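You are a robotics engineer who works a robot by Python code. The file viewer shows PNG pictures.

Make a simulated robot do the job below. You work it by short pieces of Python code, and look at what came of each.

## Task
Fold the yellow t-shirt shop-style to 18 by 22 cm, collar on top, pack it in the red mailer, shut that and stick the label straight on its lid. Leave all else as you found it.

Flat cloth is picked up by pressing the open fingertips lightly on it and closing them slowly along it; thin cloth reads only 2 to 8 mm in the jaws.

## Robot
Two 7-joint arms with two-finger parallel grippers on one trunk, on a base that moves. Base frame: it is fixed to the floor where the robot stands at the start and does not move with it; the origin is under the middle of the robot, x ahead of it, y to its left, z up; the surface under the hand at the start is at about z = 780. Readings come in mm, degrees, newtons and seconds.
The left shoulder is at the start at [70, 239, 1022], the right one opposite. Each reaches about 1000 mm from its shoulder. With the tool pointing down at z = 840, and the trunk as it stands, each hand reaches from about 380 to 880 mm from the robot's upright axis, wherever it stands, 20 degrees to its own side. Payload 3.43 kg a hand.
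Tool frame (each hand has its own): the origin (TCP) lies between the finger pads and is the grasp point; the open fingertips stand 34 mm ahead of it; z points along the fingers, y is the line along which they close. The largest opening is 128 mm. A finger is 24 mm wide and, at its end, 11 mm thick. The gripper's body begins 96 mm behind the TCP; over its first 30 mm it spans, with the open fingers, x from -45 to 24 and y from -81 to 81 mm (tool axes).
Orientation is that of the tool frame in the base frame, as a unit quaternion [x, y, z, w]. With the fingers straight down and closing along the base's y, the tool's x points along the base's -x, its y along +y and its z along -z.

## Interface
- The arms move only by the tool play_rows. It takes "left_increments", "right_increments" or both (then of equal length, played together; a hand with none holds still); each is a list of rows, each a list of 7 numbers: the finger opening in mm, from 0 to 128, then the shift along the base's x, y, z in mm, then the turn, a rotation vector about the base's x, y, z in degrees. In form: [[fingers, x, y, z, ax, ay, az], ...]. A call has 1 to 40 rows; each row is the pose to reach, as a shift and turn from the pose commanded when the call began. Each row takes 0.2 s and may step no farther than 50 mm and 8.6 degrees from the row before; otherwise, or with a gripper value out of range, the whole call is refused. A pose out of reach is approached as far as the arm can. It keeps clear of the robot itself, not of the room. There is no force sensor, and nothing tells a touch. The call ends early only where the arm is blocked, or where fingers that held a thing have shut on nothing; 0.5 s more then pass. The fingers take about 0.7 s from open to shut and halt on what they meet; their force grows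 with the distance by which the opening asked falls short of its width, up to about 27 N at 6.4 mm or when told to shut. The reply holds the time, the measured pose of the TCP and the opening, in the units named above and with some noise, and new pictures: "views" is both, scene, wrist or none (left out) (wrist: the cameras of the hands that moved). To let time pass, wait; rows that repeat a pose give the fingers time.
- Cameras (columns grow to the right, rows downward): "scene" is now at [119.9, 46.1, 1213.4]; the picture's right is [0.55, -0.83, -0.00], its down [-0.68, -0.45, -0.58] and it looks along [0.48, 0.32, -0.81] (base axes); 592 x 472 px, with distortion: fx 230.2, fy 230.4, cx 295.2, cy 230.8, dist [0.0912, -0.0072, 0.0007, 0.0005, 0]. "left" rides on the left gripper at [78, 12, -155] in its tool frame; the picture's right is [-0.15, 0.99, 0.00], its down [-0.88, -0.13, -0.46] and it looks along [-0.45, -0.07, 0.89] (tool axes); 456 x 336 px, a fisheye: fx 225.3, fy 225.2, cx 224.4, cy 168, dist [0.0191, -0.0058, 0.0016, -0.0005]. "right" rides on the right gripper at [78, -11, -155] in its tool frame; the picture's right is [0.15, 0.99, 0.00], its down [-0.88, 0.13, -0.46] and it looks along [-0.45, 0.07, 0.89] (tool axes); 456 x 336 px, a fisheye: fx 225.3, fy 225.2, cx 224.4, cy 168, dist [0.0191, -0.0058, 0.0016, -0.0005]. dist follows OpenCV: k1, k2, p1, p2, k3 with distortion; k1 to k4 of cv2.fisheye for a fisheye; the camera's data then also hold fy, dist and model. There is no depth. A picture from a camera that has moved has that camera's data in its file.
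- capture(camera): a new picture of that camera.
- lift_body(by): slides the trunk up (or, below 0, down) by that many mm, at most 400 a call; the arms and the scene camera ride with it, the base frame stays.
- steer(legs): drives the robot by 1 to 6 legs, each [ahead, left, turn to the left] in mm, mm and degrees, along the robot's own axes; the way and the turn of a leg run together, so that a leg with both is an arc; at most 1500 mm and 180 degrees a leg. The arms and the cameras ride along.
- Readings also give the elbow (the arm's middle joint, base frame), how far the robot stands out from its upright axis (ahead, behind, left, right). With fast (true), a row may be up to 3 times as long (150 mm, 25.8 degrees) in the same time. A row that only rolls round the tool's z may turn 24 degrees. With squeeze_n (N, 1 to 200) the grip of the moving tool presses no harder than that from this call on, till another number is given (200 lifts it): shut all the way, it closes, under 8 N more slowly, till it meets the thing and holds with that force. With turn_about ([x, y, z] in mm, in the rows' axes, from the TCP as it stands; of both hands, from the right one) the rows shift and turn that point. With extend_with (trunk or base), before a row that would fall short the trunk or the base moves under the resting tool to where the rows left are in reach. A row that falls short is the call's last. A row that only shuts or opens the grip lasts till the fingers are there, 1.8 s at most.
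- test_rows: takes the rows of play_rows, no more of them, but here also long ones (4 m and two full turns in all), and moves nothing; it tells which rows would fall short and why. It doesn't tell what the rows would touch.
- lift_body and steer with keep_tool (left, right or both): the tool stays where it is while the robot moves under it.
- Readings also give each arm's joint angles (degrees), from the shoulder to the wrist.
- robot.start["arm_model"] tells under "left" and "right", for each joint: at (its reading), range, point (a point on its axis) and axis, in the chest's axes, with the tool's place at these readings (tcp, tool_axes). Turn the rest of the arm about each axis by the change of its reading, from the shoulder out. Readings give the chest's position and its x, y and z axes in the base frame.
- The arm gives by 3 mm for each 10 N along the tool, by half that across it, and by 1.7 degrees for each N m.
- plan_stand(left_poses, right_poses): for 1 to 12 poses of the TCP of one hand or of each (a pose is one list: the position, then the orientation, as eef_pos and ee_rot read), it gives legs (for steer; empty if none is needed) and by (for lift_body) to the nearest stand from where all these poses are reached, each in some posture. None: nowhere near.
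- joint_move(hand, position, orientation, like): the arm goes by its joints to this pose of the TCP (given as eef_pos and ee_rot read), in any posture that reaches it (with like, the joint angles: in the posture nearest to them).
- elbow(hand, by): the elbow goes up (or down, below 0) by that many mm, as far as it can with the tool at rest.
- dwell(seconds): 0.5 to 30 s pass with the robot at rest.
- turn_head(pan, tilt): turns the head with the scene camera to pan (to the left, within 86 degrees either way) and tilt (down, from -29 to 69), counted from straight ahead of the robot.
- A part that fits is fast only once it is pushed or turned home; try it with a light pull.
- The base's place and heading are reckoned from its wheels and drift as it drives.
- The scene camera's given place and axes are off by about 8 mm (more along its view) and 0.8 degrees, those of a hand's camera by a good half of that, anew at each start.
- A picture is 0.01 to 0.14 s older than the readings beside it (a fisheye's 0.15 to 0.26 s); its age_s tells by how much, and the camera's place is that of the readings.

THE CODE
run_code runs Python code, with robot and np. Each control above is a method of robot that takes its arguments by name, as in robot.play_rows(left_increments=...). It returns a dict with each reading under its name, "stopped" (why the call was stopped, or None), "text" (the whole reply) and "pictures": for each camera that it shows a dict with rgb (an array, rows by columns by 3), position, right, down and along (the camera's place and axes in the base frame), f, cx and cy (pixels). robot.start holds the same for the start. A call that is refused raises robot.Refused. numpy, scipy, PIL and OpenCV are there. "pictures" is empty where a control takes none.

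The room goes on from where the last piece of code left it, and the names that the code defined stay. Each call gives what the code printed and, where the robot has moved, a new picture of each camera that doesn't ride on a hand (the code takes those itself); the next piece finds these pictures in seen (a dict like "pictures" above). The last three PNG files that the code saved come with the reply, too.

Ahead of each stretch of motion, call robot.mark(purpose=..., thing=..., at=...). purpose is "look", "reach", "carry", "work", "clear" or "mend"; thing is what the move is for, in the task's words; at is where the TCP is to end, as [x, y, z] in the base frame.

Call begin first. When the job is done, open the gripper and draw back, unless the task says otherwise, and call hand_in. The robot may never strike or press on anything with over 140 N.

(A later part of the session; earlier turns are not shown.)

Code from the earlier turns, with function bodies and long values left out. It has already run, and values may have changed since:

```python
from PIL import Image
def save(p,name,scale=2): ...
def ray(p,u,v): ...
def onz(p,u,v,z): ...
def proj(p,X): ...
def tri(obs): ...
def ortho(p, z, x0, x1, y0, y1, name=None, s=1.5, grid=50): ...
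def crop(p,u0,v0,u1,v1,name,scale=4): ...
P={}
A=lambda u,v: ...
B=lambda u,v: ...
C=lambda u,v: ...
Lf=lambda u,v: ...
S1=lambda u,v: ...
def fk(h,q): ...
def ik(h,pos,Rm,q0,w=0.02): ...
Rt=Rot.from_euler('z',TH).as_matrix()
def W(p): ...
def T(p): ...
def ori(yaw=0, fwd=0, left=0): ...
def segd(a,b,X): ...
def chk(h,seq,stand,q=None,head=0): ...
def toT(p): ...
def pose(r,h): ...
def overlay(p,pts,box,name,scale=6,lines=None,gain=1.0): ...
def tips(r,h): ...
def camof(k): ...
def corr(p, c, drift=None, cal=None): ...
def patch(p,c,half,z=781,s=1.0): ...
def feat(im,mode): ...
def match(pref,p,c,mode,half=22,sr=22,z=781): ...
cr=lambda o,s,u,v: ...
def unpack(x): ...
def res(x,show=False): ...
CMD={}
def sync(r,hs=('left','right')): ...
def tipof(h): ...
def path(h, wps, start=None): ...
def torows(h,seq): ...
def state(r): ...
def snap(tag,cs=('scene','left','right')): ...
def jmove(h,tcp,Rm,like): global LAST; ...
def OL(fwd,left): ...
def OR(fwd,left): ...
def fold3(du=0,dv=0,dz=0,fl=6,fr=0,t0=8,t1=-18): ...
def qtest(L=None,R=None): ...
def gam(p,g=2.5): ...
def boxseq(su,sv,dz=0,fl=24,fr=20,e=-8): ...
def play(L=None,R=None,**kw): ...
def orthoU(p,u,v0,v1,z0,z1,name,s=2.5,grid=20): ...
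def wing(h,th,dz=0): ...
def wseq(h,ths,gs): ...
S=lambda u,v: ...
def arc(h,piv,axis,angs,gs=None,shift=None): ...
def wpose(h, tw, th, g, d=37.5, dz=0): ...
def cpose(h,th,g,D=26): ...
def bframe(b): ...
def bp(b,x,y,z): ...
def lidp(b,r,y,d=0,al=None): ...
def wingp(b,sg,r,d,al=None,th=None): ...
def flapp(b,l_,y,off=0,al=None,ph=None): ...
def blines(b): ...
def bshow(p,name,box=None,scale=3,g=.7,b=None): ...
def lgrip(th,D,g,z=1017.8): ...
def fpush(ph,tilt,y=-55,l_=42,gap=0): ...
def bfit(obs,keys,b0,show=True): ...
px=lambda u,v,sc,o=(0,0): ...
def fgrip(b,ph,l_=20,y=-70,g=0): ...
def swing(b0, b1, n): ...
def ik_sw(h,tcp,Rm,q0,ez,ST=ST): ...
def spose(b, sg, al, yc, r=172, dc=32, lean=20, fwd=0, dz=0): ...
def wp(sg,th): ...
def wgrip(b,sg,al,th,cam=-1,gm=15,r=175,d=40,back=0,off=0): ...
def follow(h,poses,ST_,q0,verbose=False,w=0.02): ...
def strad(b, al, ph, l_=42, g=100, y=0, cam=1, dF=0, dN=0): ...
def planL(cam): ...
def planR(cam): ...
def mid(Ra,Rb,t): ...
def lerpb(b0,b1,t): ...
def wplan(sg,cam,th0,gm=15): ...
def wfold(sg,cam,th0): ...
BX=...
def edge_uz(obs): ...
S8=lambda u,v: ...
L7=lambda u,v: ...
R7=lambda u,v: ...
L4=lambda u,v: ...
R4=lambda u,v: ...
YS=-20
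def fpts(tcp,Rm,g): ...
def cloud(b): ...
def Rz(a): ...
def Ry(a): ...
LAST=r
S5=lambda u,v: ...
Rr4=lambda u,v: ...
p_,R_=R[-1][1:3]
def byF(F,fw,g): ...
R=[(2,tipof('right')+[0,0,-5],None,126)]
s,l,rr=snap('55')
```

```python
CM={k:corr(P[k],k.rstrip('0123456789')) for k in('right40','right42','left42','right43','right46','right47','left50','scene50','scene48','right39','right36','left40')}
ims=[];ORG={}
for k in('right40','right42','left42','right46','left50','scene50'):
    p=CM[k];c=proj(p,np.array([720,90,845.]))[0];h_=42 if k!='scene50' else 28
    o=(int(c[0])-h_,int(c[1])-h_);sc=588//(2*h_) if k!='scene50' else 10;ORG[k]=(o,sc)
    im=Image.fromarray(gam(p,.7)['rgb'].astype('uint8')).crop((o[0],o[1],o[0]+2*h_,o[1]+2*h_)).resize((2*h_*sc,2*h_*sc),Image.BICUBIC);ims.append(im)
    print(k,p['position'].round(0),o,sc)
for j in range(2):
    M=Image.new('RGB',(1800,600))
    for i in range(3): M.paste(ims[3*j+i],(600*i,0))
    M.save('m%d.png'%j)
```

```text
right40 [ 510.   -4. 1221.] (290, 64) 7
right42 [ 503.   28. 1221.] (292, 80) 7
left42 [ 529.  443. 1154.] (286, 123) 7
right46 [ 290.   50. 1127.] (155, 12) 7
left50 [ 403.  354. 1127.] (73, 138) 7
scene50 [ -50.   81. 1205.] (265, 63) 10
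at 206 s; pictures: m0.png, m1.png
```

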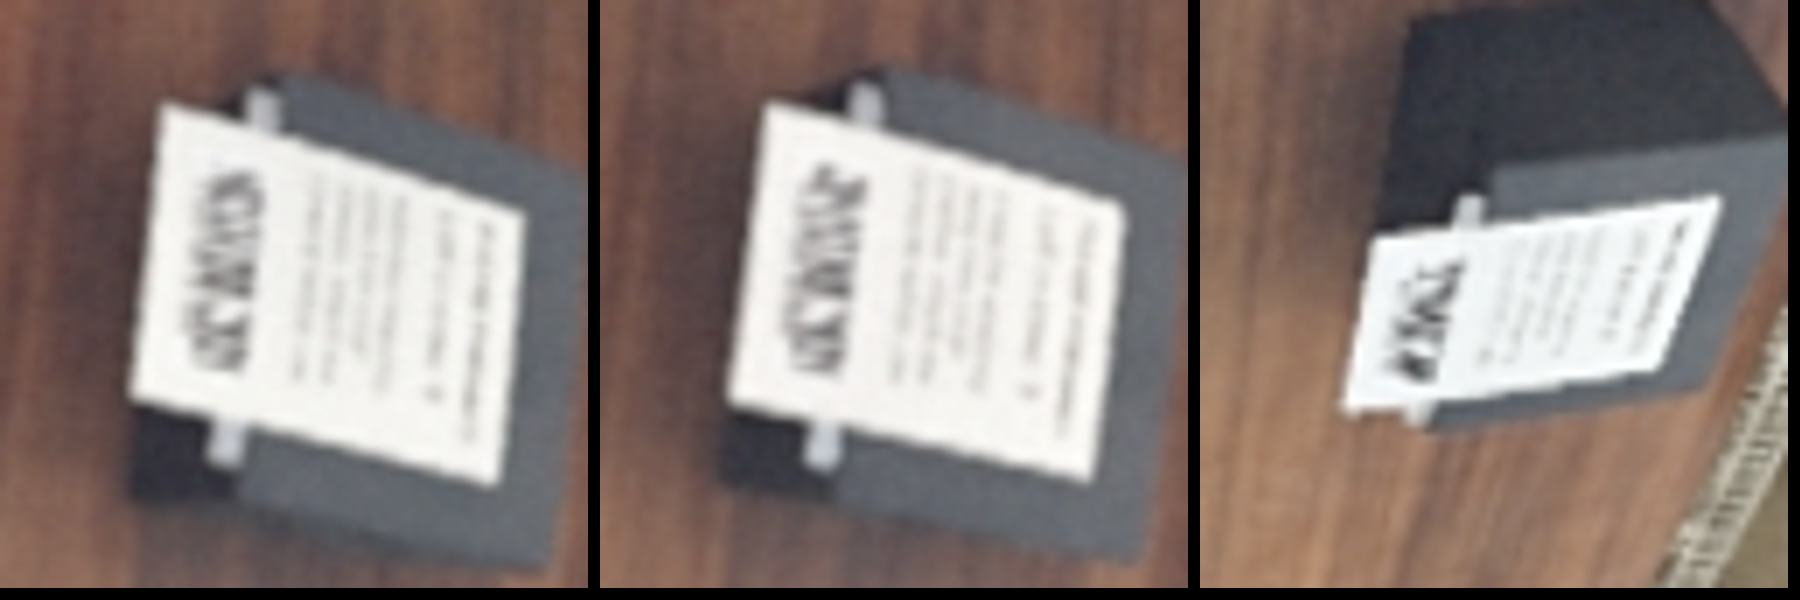

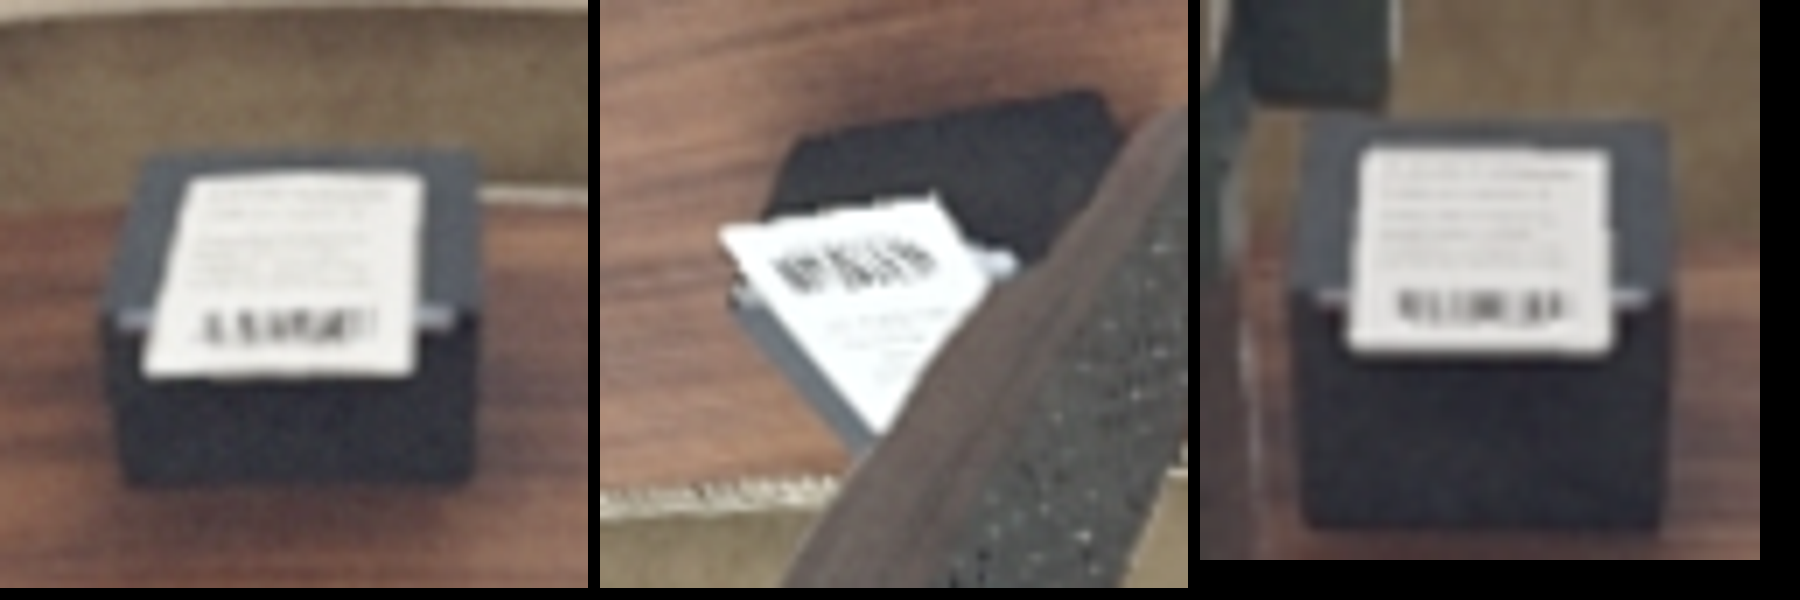

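```python
def Q(k,u,v):
    o,sc=ORG[k];return (CM[k],*px(u%600,v,sc,o))
pts={'NL':[('right40',164,102),('right42',768,101),('left42',1374,237),('right46',143,376),('left50',936,194),('scene50',1348,352)],
'NR':[('right40',131,397),('right42',727,403),('left42',1341,410),('right46',415,374),('left50',720,229),('scene50',1614,354)],
'FL':[('right40',526,214),('right42',1126,208),('left42',1721,197),('right46',192,180),('scene50',1364,149)],
'FR':[('right40',498,489),('right42',1091,484),('left42',1657,369),('right46',425,174),('scene50',1608,151)],
'barL':[('right40',262,90),('right42',868,84),('left42',1472,196),('right46',119,322),('left50',1016,262),('scene50',1314,299)],
'barR':[('right40',224,465),('right42',820,469),('left42',1417,426),('right46',455,317),('scene50',1650,303)],
'botL':[('left42',1410,20),('right46',128,486),('left50',1100,92),('scene50',1305,528)],
'botR':[('right40',128,500),('right42',718,485),('right46',474,482),('left50',790,142),('scene50',1662,530)],
'topFL':[('right40',282,72),('right42',888,68),('left42',1494,170),('right46',104,312)]}
LB={}
for n,ob in pts.items():
    X,e=tri([Q(*o_) for o_ in ob]);LB[n]=X;print(n,X.round(1),e)
print(np.linalg.norm(LB['NL']-LB['NR']),np.linalg.norm(LB['NL']-LB['FL']),np.linalg.norm(LB['NR']-LB['FR']))
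ax=(LB['FL']+LB['FR']-LB['NL']-LB['NR']);print('yaw',np.degrees(np.arctan2(ax[1],ax[0])),'pitch',np.degrees(np.arctan2(ax[2],ax[0])))
```

```text
NL [669.9 132.  851.9] [0.2, 0.4, 0.7, 1.1, 0.9, 1.1]
NR [670.3  53.8 850.7] [0.3, 0.5, 1.0, 0.8, 1.3, 0.9]
FL [785.5 131.  853.5] [0.8, 0.9, 1.7, 1.0, 0.1]
FR [785.3  52.6 853.4] [0.7, 0.5, 1.8, 1.4, 0.4]
barL [698.3 143.2 852.5] [0.8, 0.1, 1.1, 1.0, 2.1, 1.1]
barR [698.2  41.9 851.6] [0.3, 0.5, 0.6, 1.5, 0.9]
botL [704.7 151.5 780.5] [1.5, 0.6, 1.7, 0.9]
botR [702.8  34.  782. ] [0.4, 0.8, 1.3, 0.9, 1.4]
topFL [704.7 150.  850.9] [0.4, 0.4, 1.5, 1.6]
78.21022950995605 115.61539689851004 115.03795025990335
yaw -0.5466040366333345 pitch 1.0682710427987672
at 206 s; pictures: none, as the robot has not moved
```

```python
RP=Rz(-0.5)@ori(-90,55,0);PP=np.array([690,92.7,857.])
L=[(2,(566,197,850),None,128),(4,(560,290,925),ori(0,0,0),70),(4,(520,330,950),ori(0,0,0),0)]
R=[(3,(368,143,885),ori(-90,8,0),120),(5,(480,112,925),ori(-90,34,0),70),(5,PP-[46,0,-14],RP,42)]
t=play(L=L,R=R,test=True)
def body(tcp,Rm): return np.array([tcp+Rm@[x,y,z] for x in(-45,24) for y in(-81,81) for z in(-96,-126,-160)])
sq=path('right',R);print([round(float(body(x[0],x[1])[:,2].min())) for x in sq],[round(float(fpts(*x)[:,2].min())) for x in sq])
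print('at pinch',body(PP-34*RP[:,2],RP)[:,2].min())
print(qtest(R=R+[(3,PP,RP,42),(4,(711,92.5,915),RP,0),(4,(600,120,960),RP,0),(6,(390,165,900),RP,0),(3,(388,165,860),RP,0)]))
if 'every row' in t['text']:
    robot.mark(purpose='reach',thing='label',at=W(PP-34*RP[:,2]).round().tolist())
    r=play(L=L,R=R)
    s,l,rr=snap('56')
    crop(gam(s,.7),170,30,350,220,'a.png',5);save(l,'b.png');save(rr,'c.png')
```

```text
left max step 36.2 mm 0.0 deg 13 rows
right max step 41.2 mm 5.2 deg 13 rows
every row is in reach
[978, 992, 1002, 1004, 1005, 1003, 997, 987, 975, 957, 935, 909, 879] [849, 864, 875, 881, 888, 894, 898, 899, 896, 888, 877, 863, 845]
at pinch 865.2136211382276
right hand would fall short: row 20, 21, 22 (row 20: the arm would meet the other arm; short by 16.0 mm and 0.0 degrees; another posture of the arm reaches the last pose; with extend_with the robot looks for a place from which the rows are in reach)
l tip [519.9 330.9 949.7] err [-0.1  0.9 -0.3] rot [-0.2 -0.2 -0.1] w 0.0 q [123, 27, -119, 70, 121, -89, 34] elb [ 219.  498. 1212.]
r tip [644.2  92.7 870.4] err [ 0.2 -0.  -0.6] rot [-0.3  0.   0.2] w 41.5 q [116, 7, -126, 91, -126, 58, 15] elb [ 281. -176. 1180.]
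t 209.9 stopped None chest [-181.   85. 1011.]
at 210 s; pictures: scene, a.png, b.png, c.png
```

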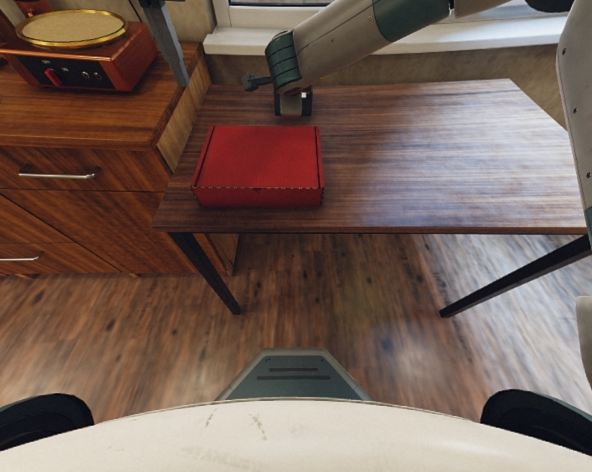

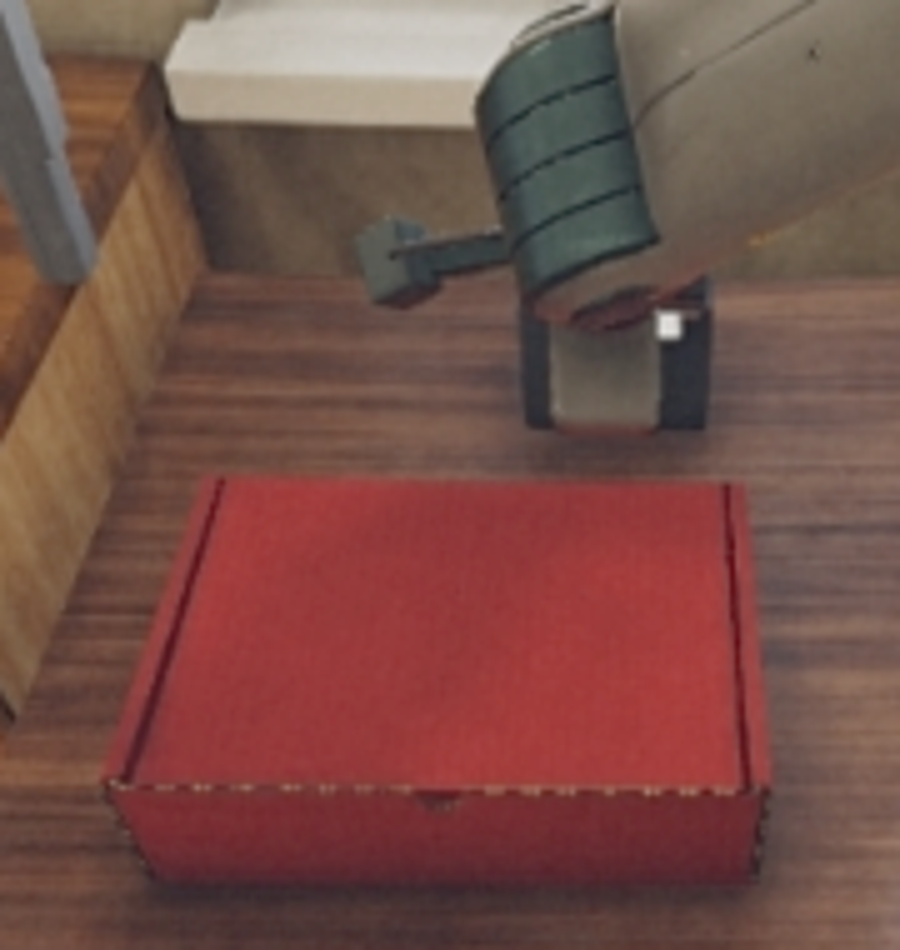

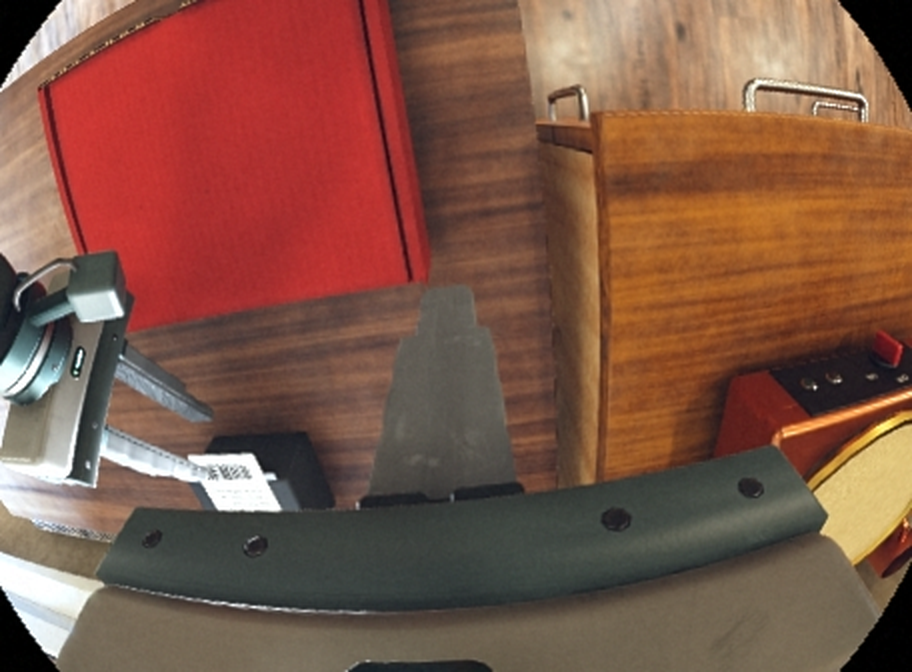

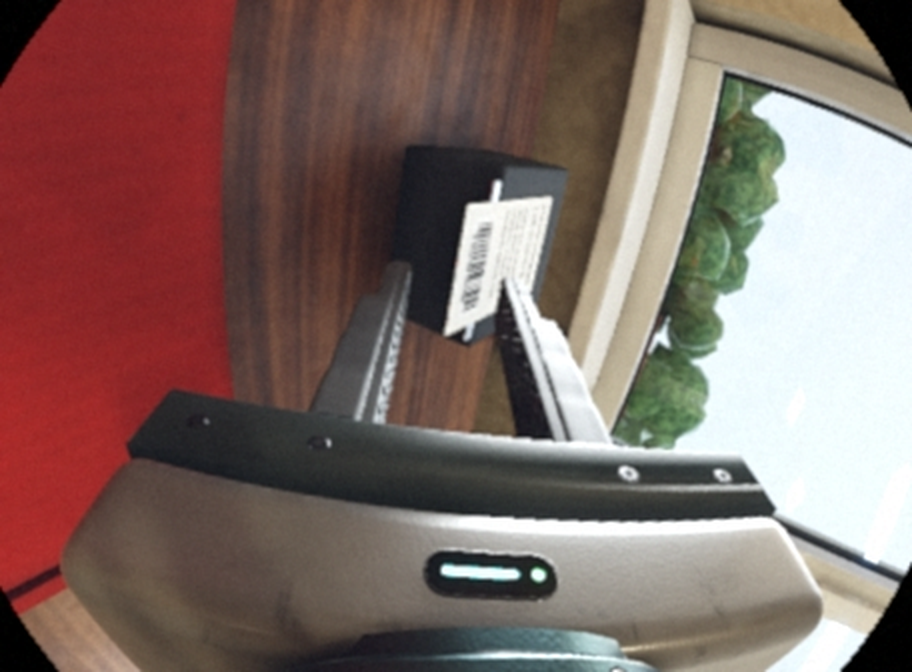

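```python
ln=[[LB['NL'],LB['NR'],LB['FR'],LB['FL'],LB['NL']],[LB['barL'],LB['barR']]]
overlay(gam(rr,.8),None,(180,60,300,190),'a.png',8,ln)
overlay(gam(l,.8),None,(70,180,180,270),'b.png',9,ln)
bshow(l,'c.png',(0,0,240,180),5)
```

```text
at 210 s; pictures: a.png, b.png, c.png
```

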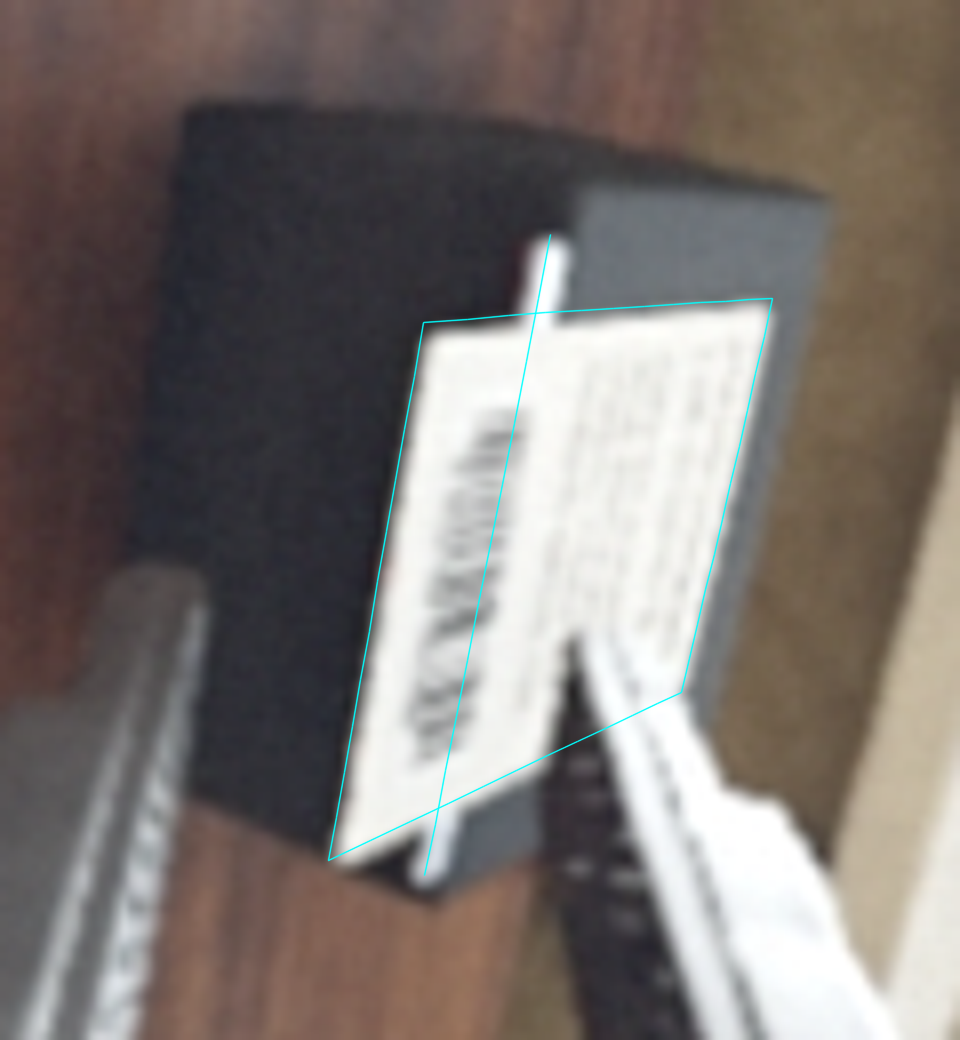

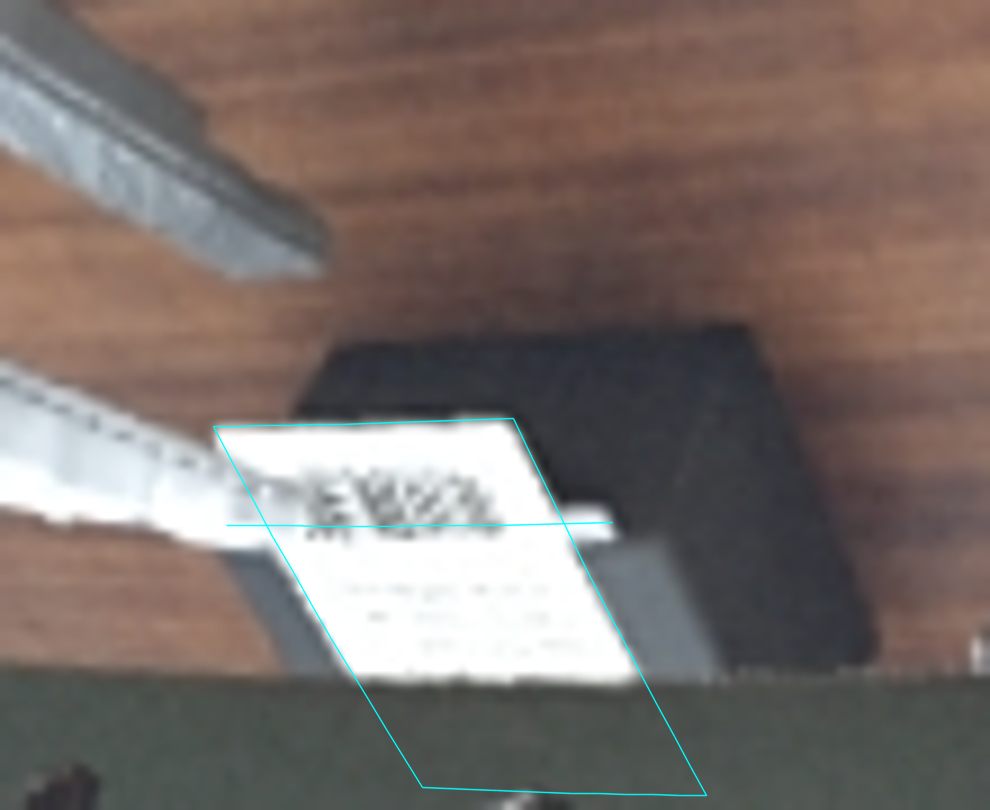

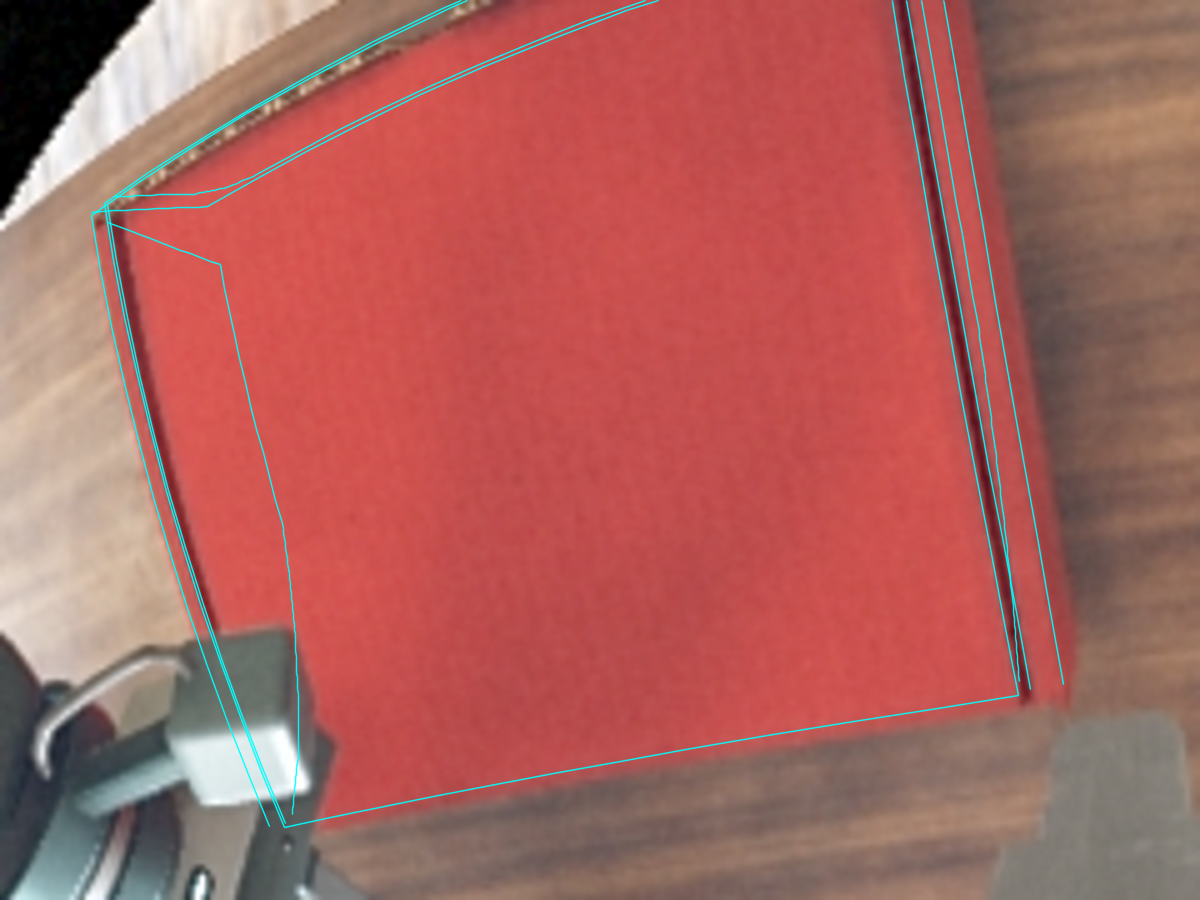

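```python
PP=np.array([690,92,856.5])
R=[(3,PP,RP,42),(1,None,None,20),(1,None,None,0)]
robot.mark(purpose='reach',thing='label',at=W(PP-34*RP[:,2]).round().tolist())
r=play(R=R)
s,l,rr=snap('57')
overlay(gam(rr,.8),None,(180,60,300,210),'a.png',7,ln)
overlay(gam(l,.8),None,(60,170,180,270),'b.png',9,ln)
```

```text
l tip [520.  330.6 949.6] err [-0.   0.6 -0.4] rot [-0.2 -0.2 -0.1] w 0.0 q [123, 27, -119, 70, 121, -89, 34] elb [ 220.  497. 1211.]
r tip [692.5  92.  864.3] err [2.5 0.  7.8] rot [ 0.  -1.4  0.2] w 0.0 q [112, 6, -126, 81, -127, 53, 10] elb [ 291. -165. 1153.]
t 211.9 stopped None chest [-182.   85. 1011.]
at 212 s; pictures: scene, a.png, b.png
```

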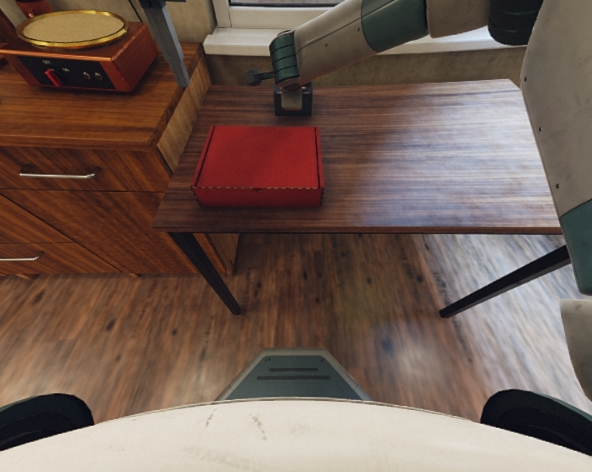

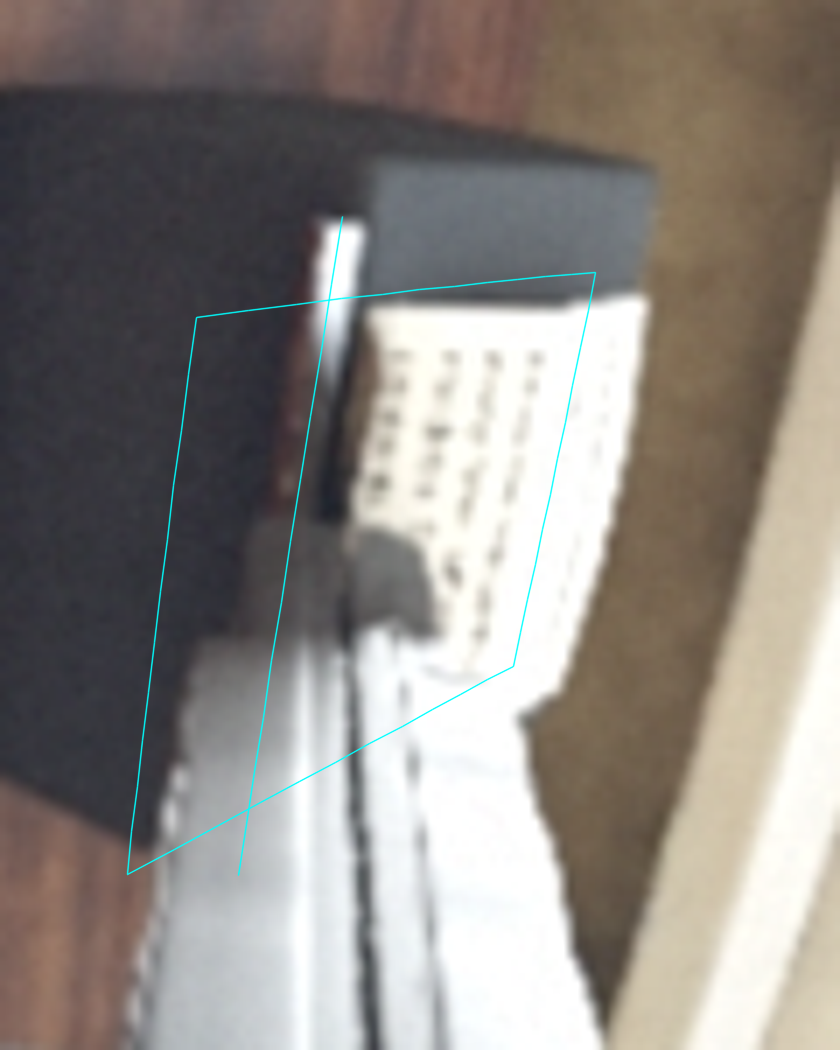

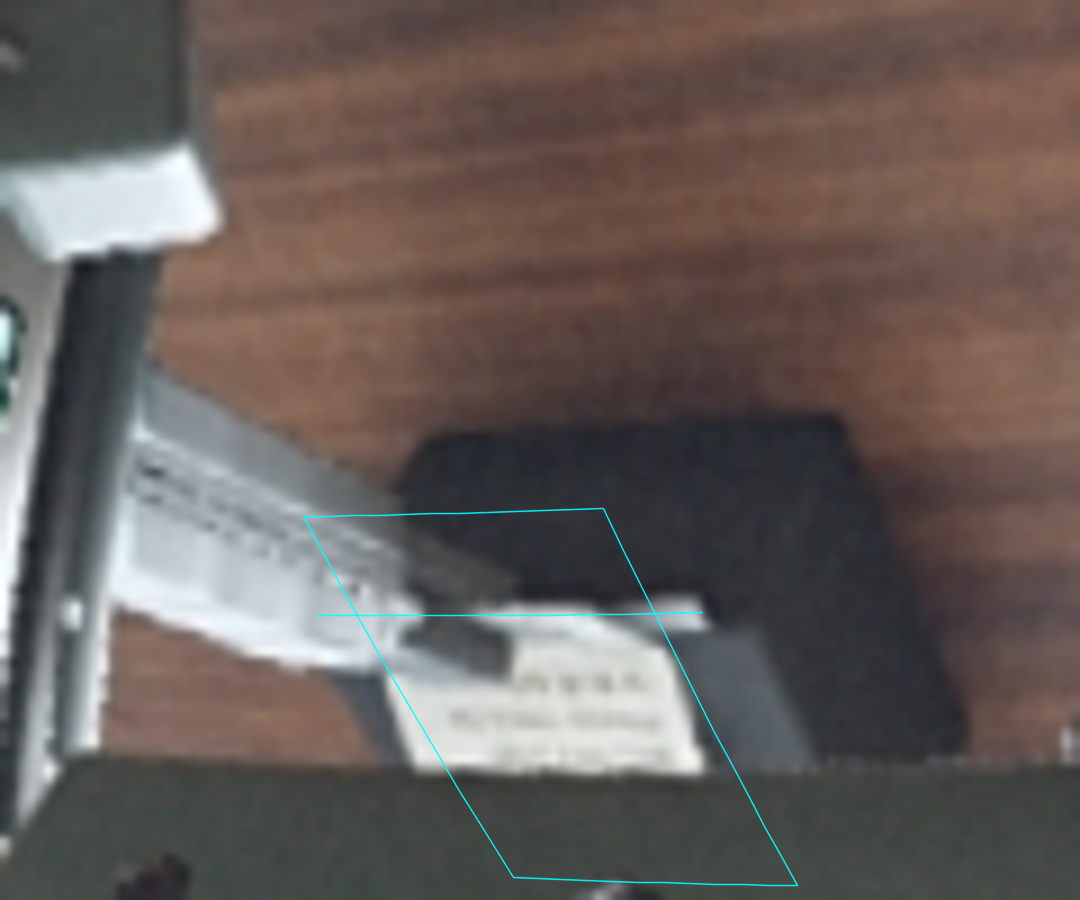

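```python
R=[(2,(692,92,876),RP,0),(2,(697,92,896),RP,0)]
robot.mark(purpose='carry',thing='label',at=W(np.array((697,92,896))-34*RP[:,2]).round().tolist())
r=play(R=R)
s,l,rr=snap('58')
overlay(gam(rr,.8),None,(160,60,320,210),'a.png',6,ln)
overlay(gam(l,.8),None,(60,170,180,270),'b.png',9,ln)
crop(gam(s,.7),250,50,340,130,'c.png',9)
```

```text
l tip [520.6 330.5 949.8] err [ 0.6  0.5 -0.2] rot [-0.2 -0.2 -0.1] w 0.0 q [123, 27, -119, 70, 121, -89, 34] elb [ 220.  497. 1212.]
r tip [697.   91.7 895.3] err [-0.  -0.3 -0.7] rot [0.1 0.2 0.1] w 0.0 q [114, 5, -125, 78, -120, 52, 4] elb [ 285. -163. 1173.]
t 213.3 stopped None chest [-181.   85. 1011.]
at 213 s; pictures: scene, a.png, b.png, c.png
```

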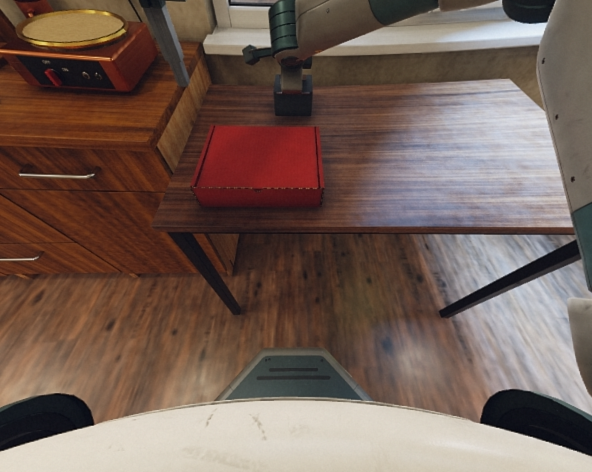

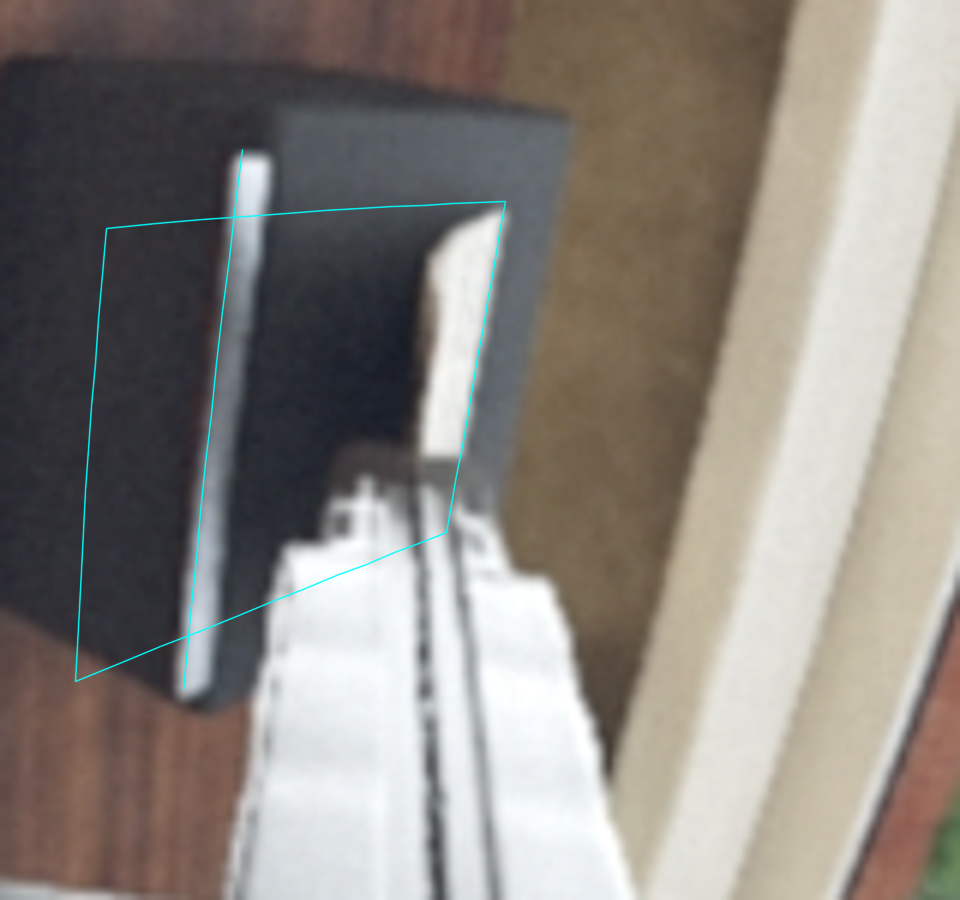

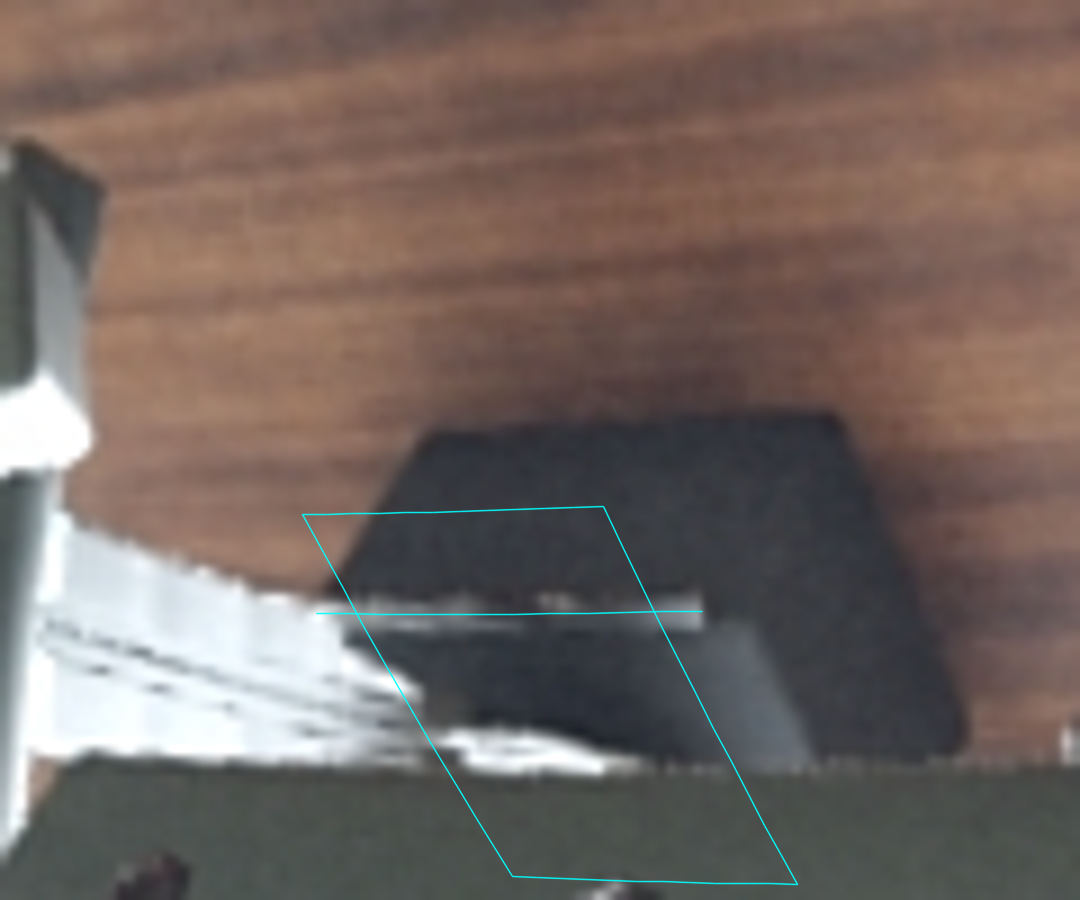

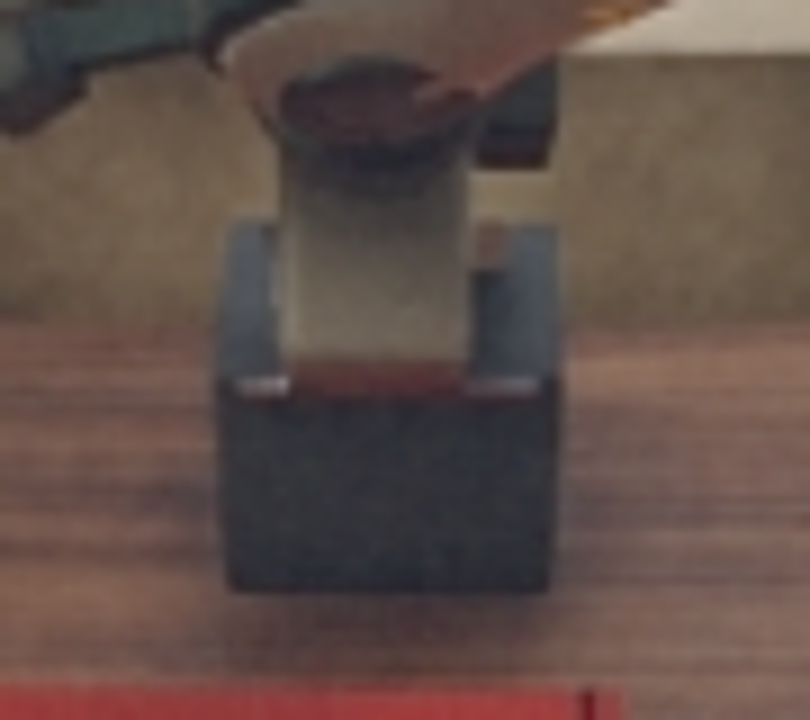

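```python
l56,s56=corr(P['left56'],'left'),corr(P['scene56'],'scene')
MPz={'FL':lambda b:bp(b,-226,145,845),'FR':lambda b:bp(b,-226,-145,845),'HL':lambda b:bp(b,1.5,145,845),'HR':lambda b:bp(b,1.5,-145,845)}
l55=corr(P['left55'],'left')
obs=[(l56,MPz['FR'],*px(97,217,5,(0,0))),(l56,MPz['HL'],*px(1068,700,5,(0,0))),(l55,MPz['HL'],*px(1101,397,3,(0,0))),(l55,MPz['HR'],*px(135,532,3,(0,0))),
(s56,MPz['FL'],*px(104,782,5,(170,30))),(s56,MPz['FR'],*px(770,791,5,(170,30))),(s56,MPz['HL'],*px(203,478,5,(170,30))),(s56,MPz['HR'],*px(744,485,5,(170,30)))]
BX=bfit(obs,['u','v','yaw'],BX)
LC=bp(BX,-112.5,0,845);print('lid centre',LC)
for fw in(60,65,70,75,80):
    Rq=Rz(BX['yaw'])@ori(-90,fw,0)
    print(fw,qtest(R=[(2,(690,100,935),RP,0),(4,(560,140,945),mid(RP,Rq,.4),0),(5,(392,165,925),Rq,0),(3,(388,165,862),Rq,0),(2,(350,165,872),Rq,0)])[:170])
```

```text
{'u': 539.0, 'v': 165.5, 'yaw': -0.2, 'al': 0.0, 'wl': 90.0, 'wr': 90.0, 'fl': 90.0} res [-2.3, 0.7, -0.4, 0.9, 2.2, -0.6, -2.8, -0.3, -2.3, -0.8, 0.0, -1.0, -0.1, -1.5, 0.4, -1.2]
lid centre [426.48382638 165.77134669 845.        ]
60 every row is in reach
65 every row is in reach
70 every row is in reach
75 every row is in reach
80 every row is in reach
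at 213 s; pictures: scene
```

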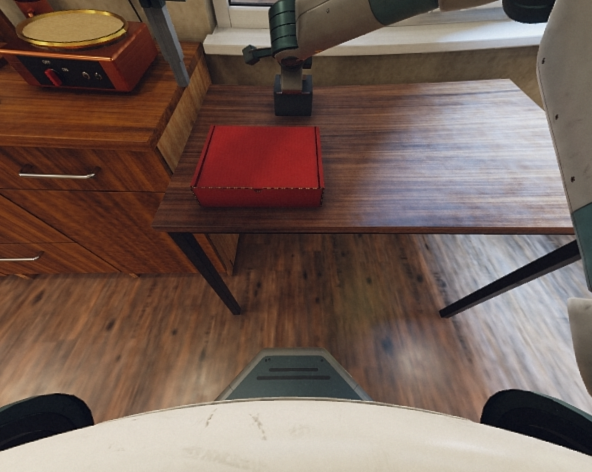

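```python
Rq=Rz(BX['yaw'])@ori(-90,75,0)
R=[(2,(688,95,932),RP,0),(4,(565,135,945),mid(RP,Rq,.45),0),(6,(389,165.5,905),Rq,0)]
t=play(R=R,test=True)
if 'every row' in t['text']:
    robot.mark(purpose='carry',thing='label',at=W(np.array((389,165.5,864))-34*Rq[:,2]).round().tolist())
    r=play(R=R)
    s,l,rr=snap('59')
    crop(gam(s,.7),170,60,350,220,'a.png',6);crop(gam(l,.8),0,0,240,280,'b.png',4);crop(gam(rr,.8),120,20,360,230,'c.png',4)
```

```text
right max step 40.8 mm 2.3 deg 12 rows
every row is in reach
l tip [520.8 330.5 949.5] err [ 0.8  0.5 -0.5] rot [-0.2 -0.2 -0.1] w 0.0 q [123, 27, -119, 70, 121, -89, 34] elb [ 221.  497. 1212.]
r tip [389.1 165.3 905. ] err [ 0.1 -0.2 -0. ] rot [-0.   0.   0.2] w 0.0 q [123, -12, -121, 129, -133, 102, 58] elb [ 242.  -35. 1224.]
t 216.3 stopped None chest [-182.   86. 1012.]
at 216 s; pictures: scene, a.png, b.png, c.png
```

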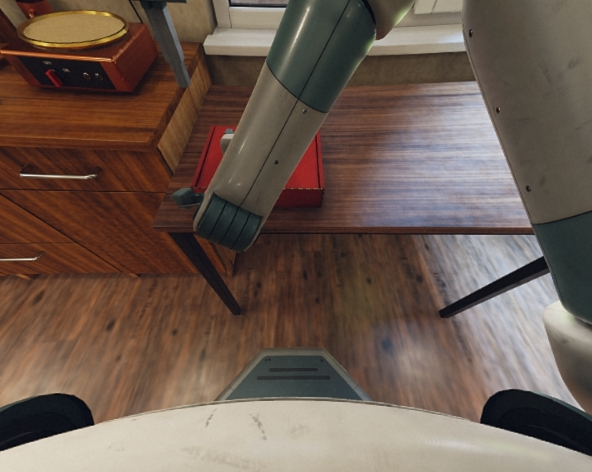

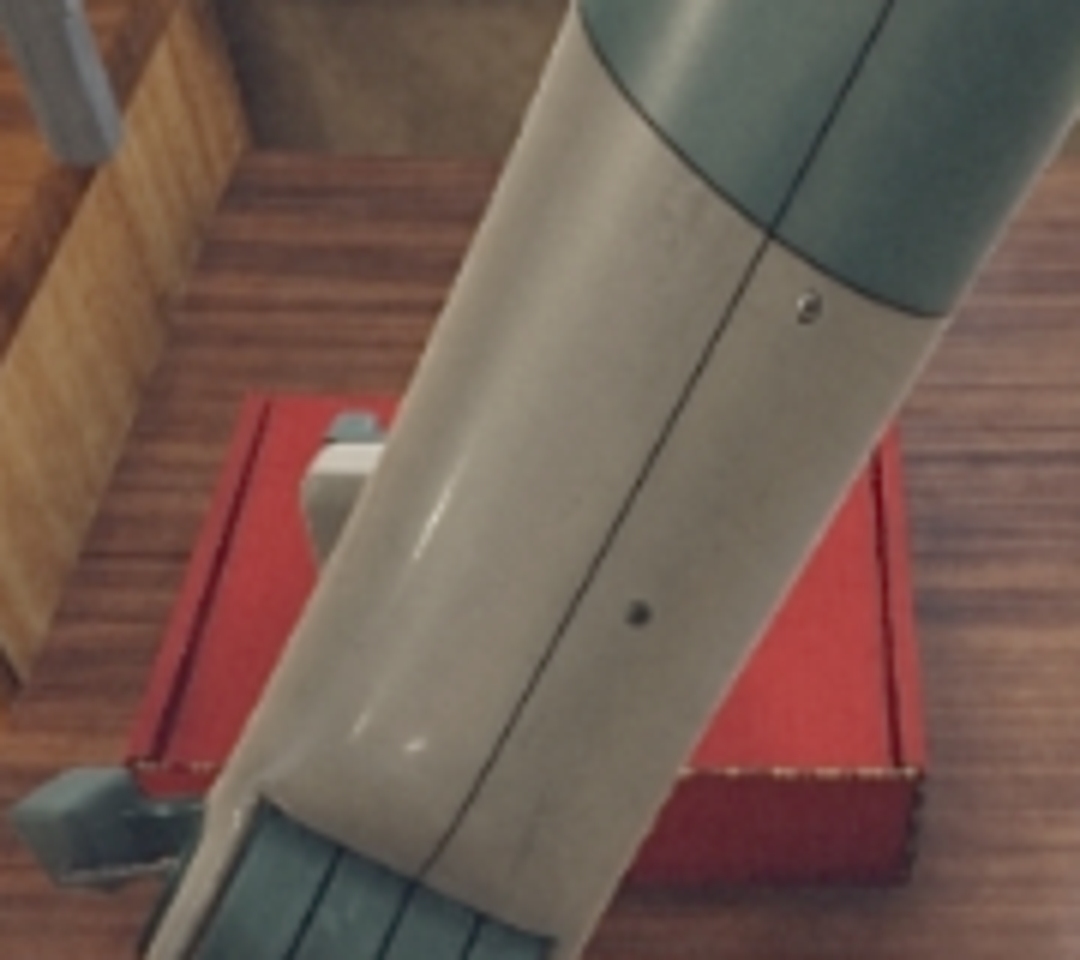

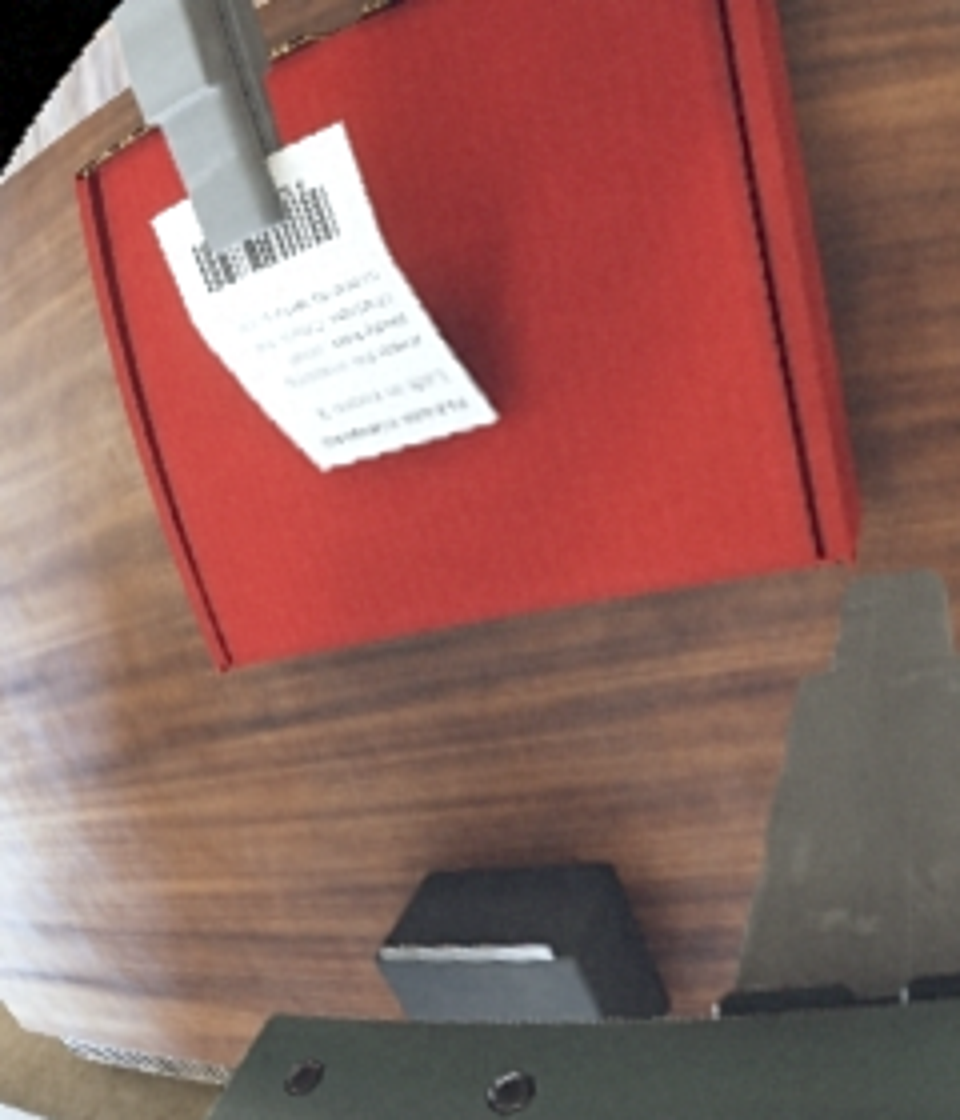

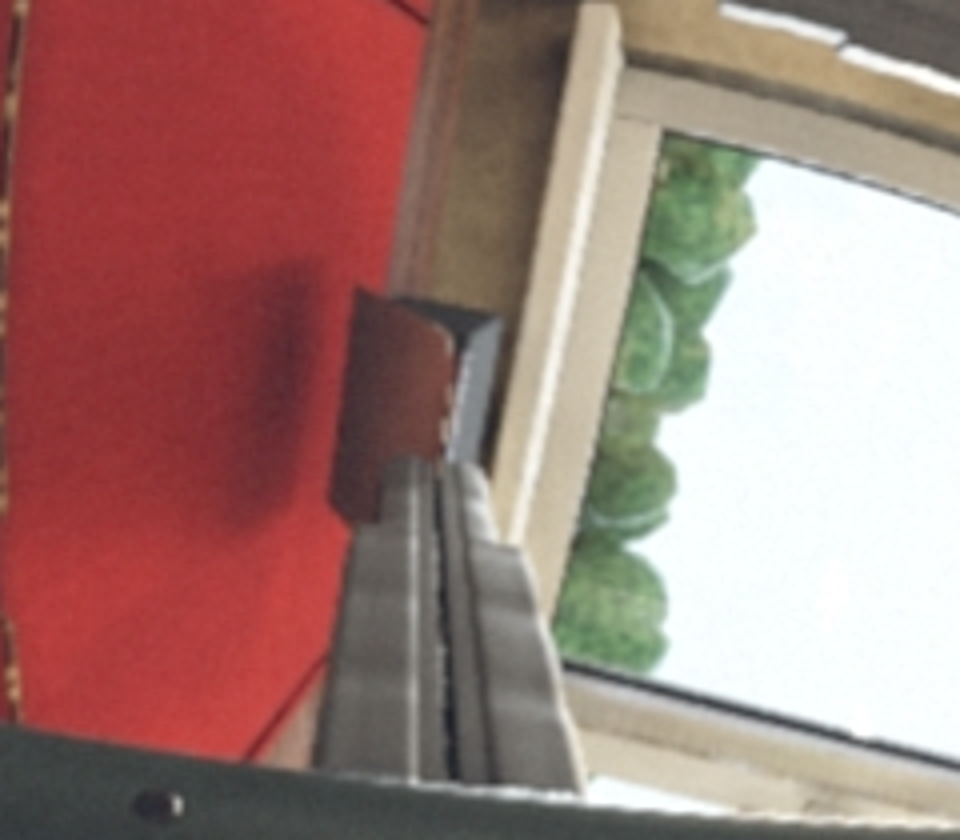

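```python
La=lambda u,v:(l,*px(u,v,4,(0,0)));Ra=lambda u,v:(rr,*px(u,v,4,(120,20)))
pc,Rc=pose(LAST,'right');Rc=Rt.T@Rc;pc=T(pc)+34*Rc[:,2]
def onpl(o_,p0,n):
    c,d=ray(*o_);return c+d*((p0-c)@n)/(d@n)
N_=[onpl(La(*q),pc,Rc[:,1]) for q in((343,122),(151,218),(388,252),(192,320))]
F_=[tri([La(499,420),Ra(358,287)]),tri([La(323,472),Ra(329,497)])]
print(np.round(N_,1),F_)
F_=[f[0] for f in F_]
ya=lambda a,b:np.degrees(np.arctan2((b-a)[1],(b-a)[0]))
print('near edge yaw',ya(N_[1],N_[0])-90,'hinge',ya(N_[3],N_[2])-90,'far edge',ya(F_[1],F_[0])-90,'axis',ya((N_[0]+N_[1])/2,(F_[0]+F_[1])/2))
print('box edges by the same camera: back',ya(onz(*La(222,668),845),onz(*La(853,560),845))-90,'left gap',ya(onz(*La(722,5),844),onz(*La(820,555),844)),'right gap',ya(onz(*La(93,180),844),onz(*La(226,660),844)))
print(onz(*La(222,668),845),onz(*La(853,560),845),onz(*La(80,175),845))
```

```text
[[372.6 206.  909.4]
 [372.  129.8 909.6]
 [410.5 205.9 899.2]
 [406.3 129.1 900.4]] [(array([469.6, 202.9, 853.9]), [1.6, 1.6]), (array([470.5, 128.2, 853.6]), [0.2, 0.2])]
near edge yaw -0.4918705132910475 hinge -3.120334348330971 far edge 0.6902771978650577 axis -1.3816419268165028
box edges by the same camera: back -0.18277940091988398 left gap -0.17262319663298412 right gap -1.2785156508434488
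[539.36870925  27.07460137 845.        ] [540.27243766 310.36499263 845.        ] [316.37254899  28.81820075 845.        ]
at 216 s; pictures: none, as the robot has not moved
```

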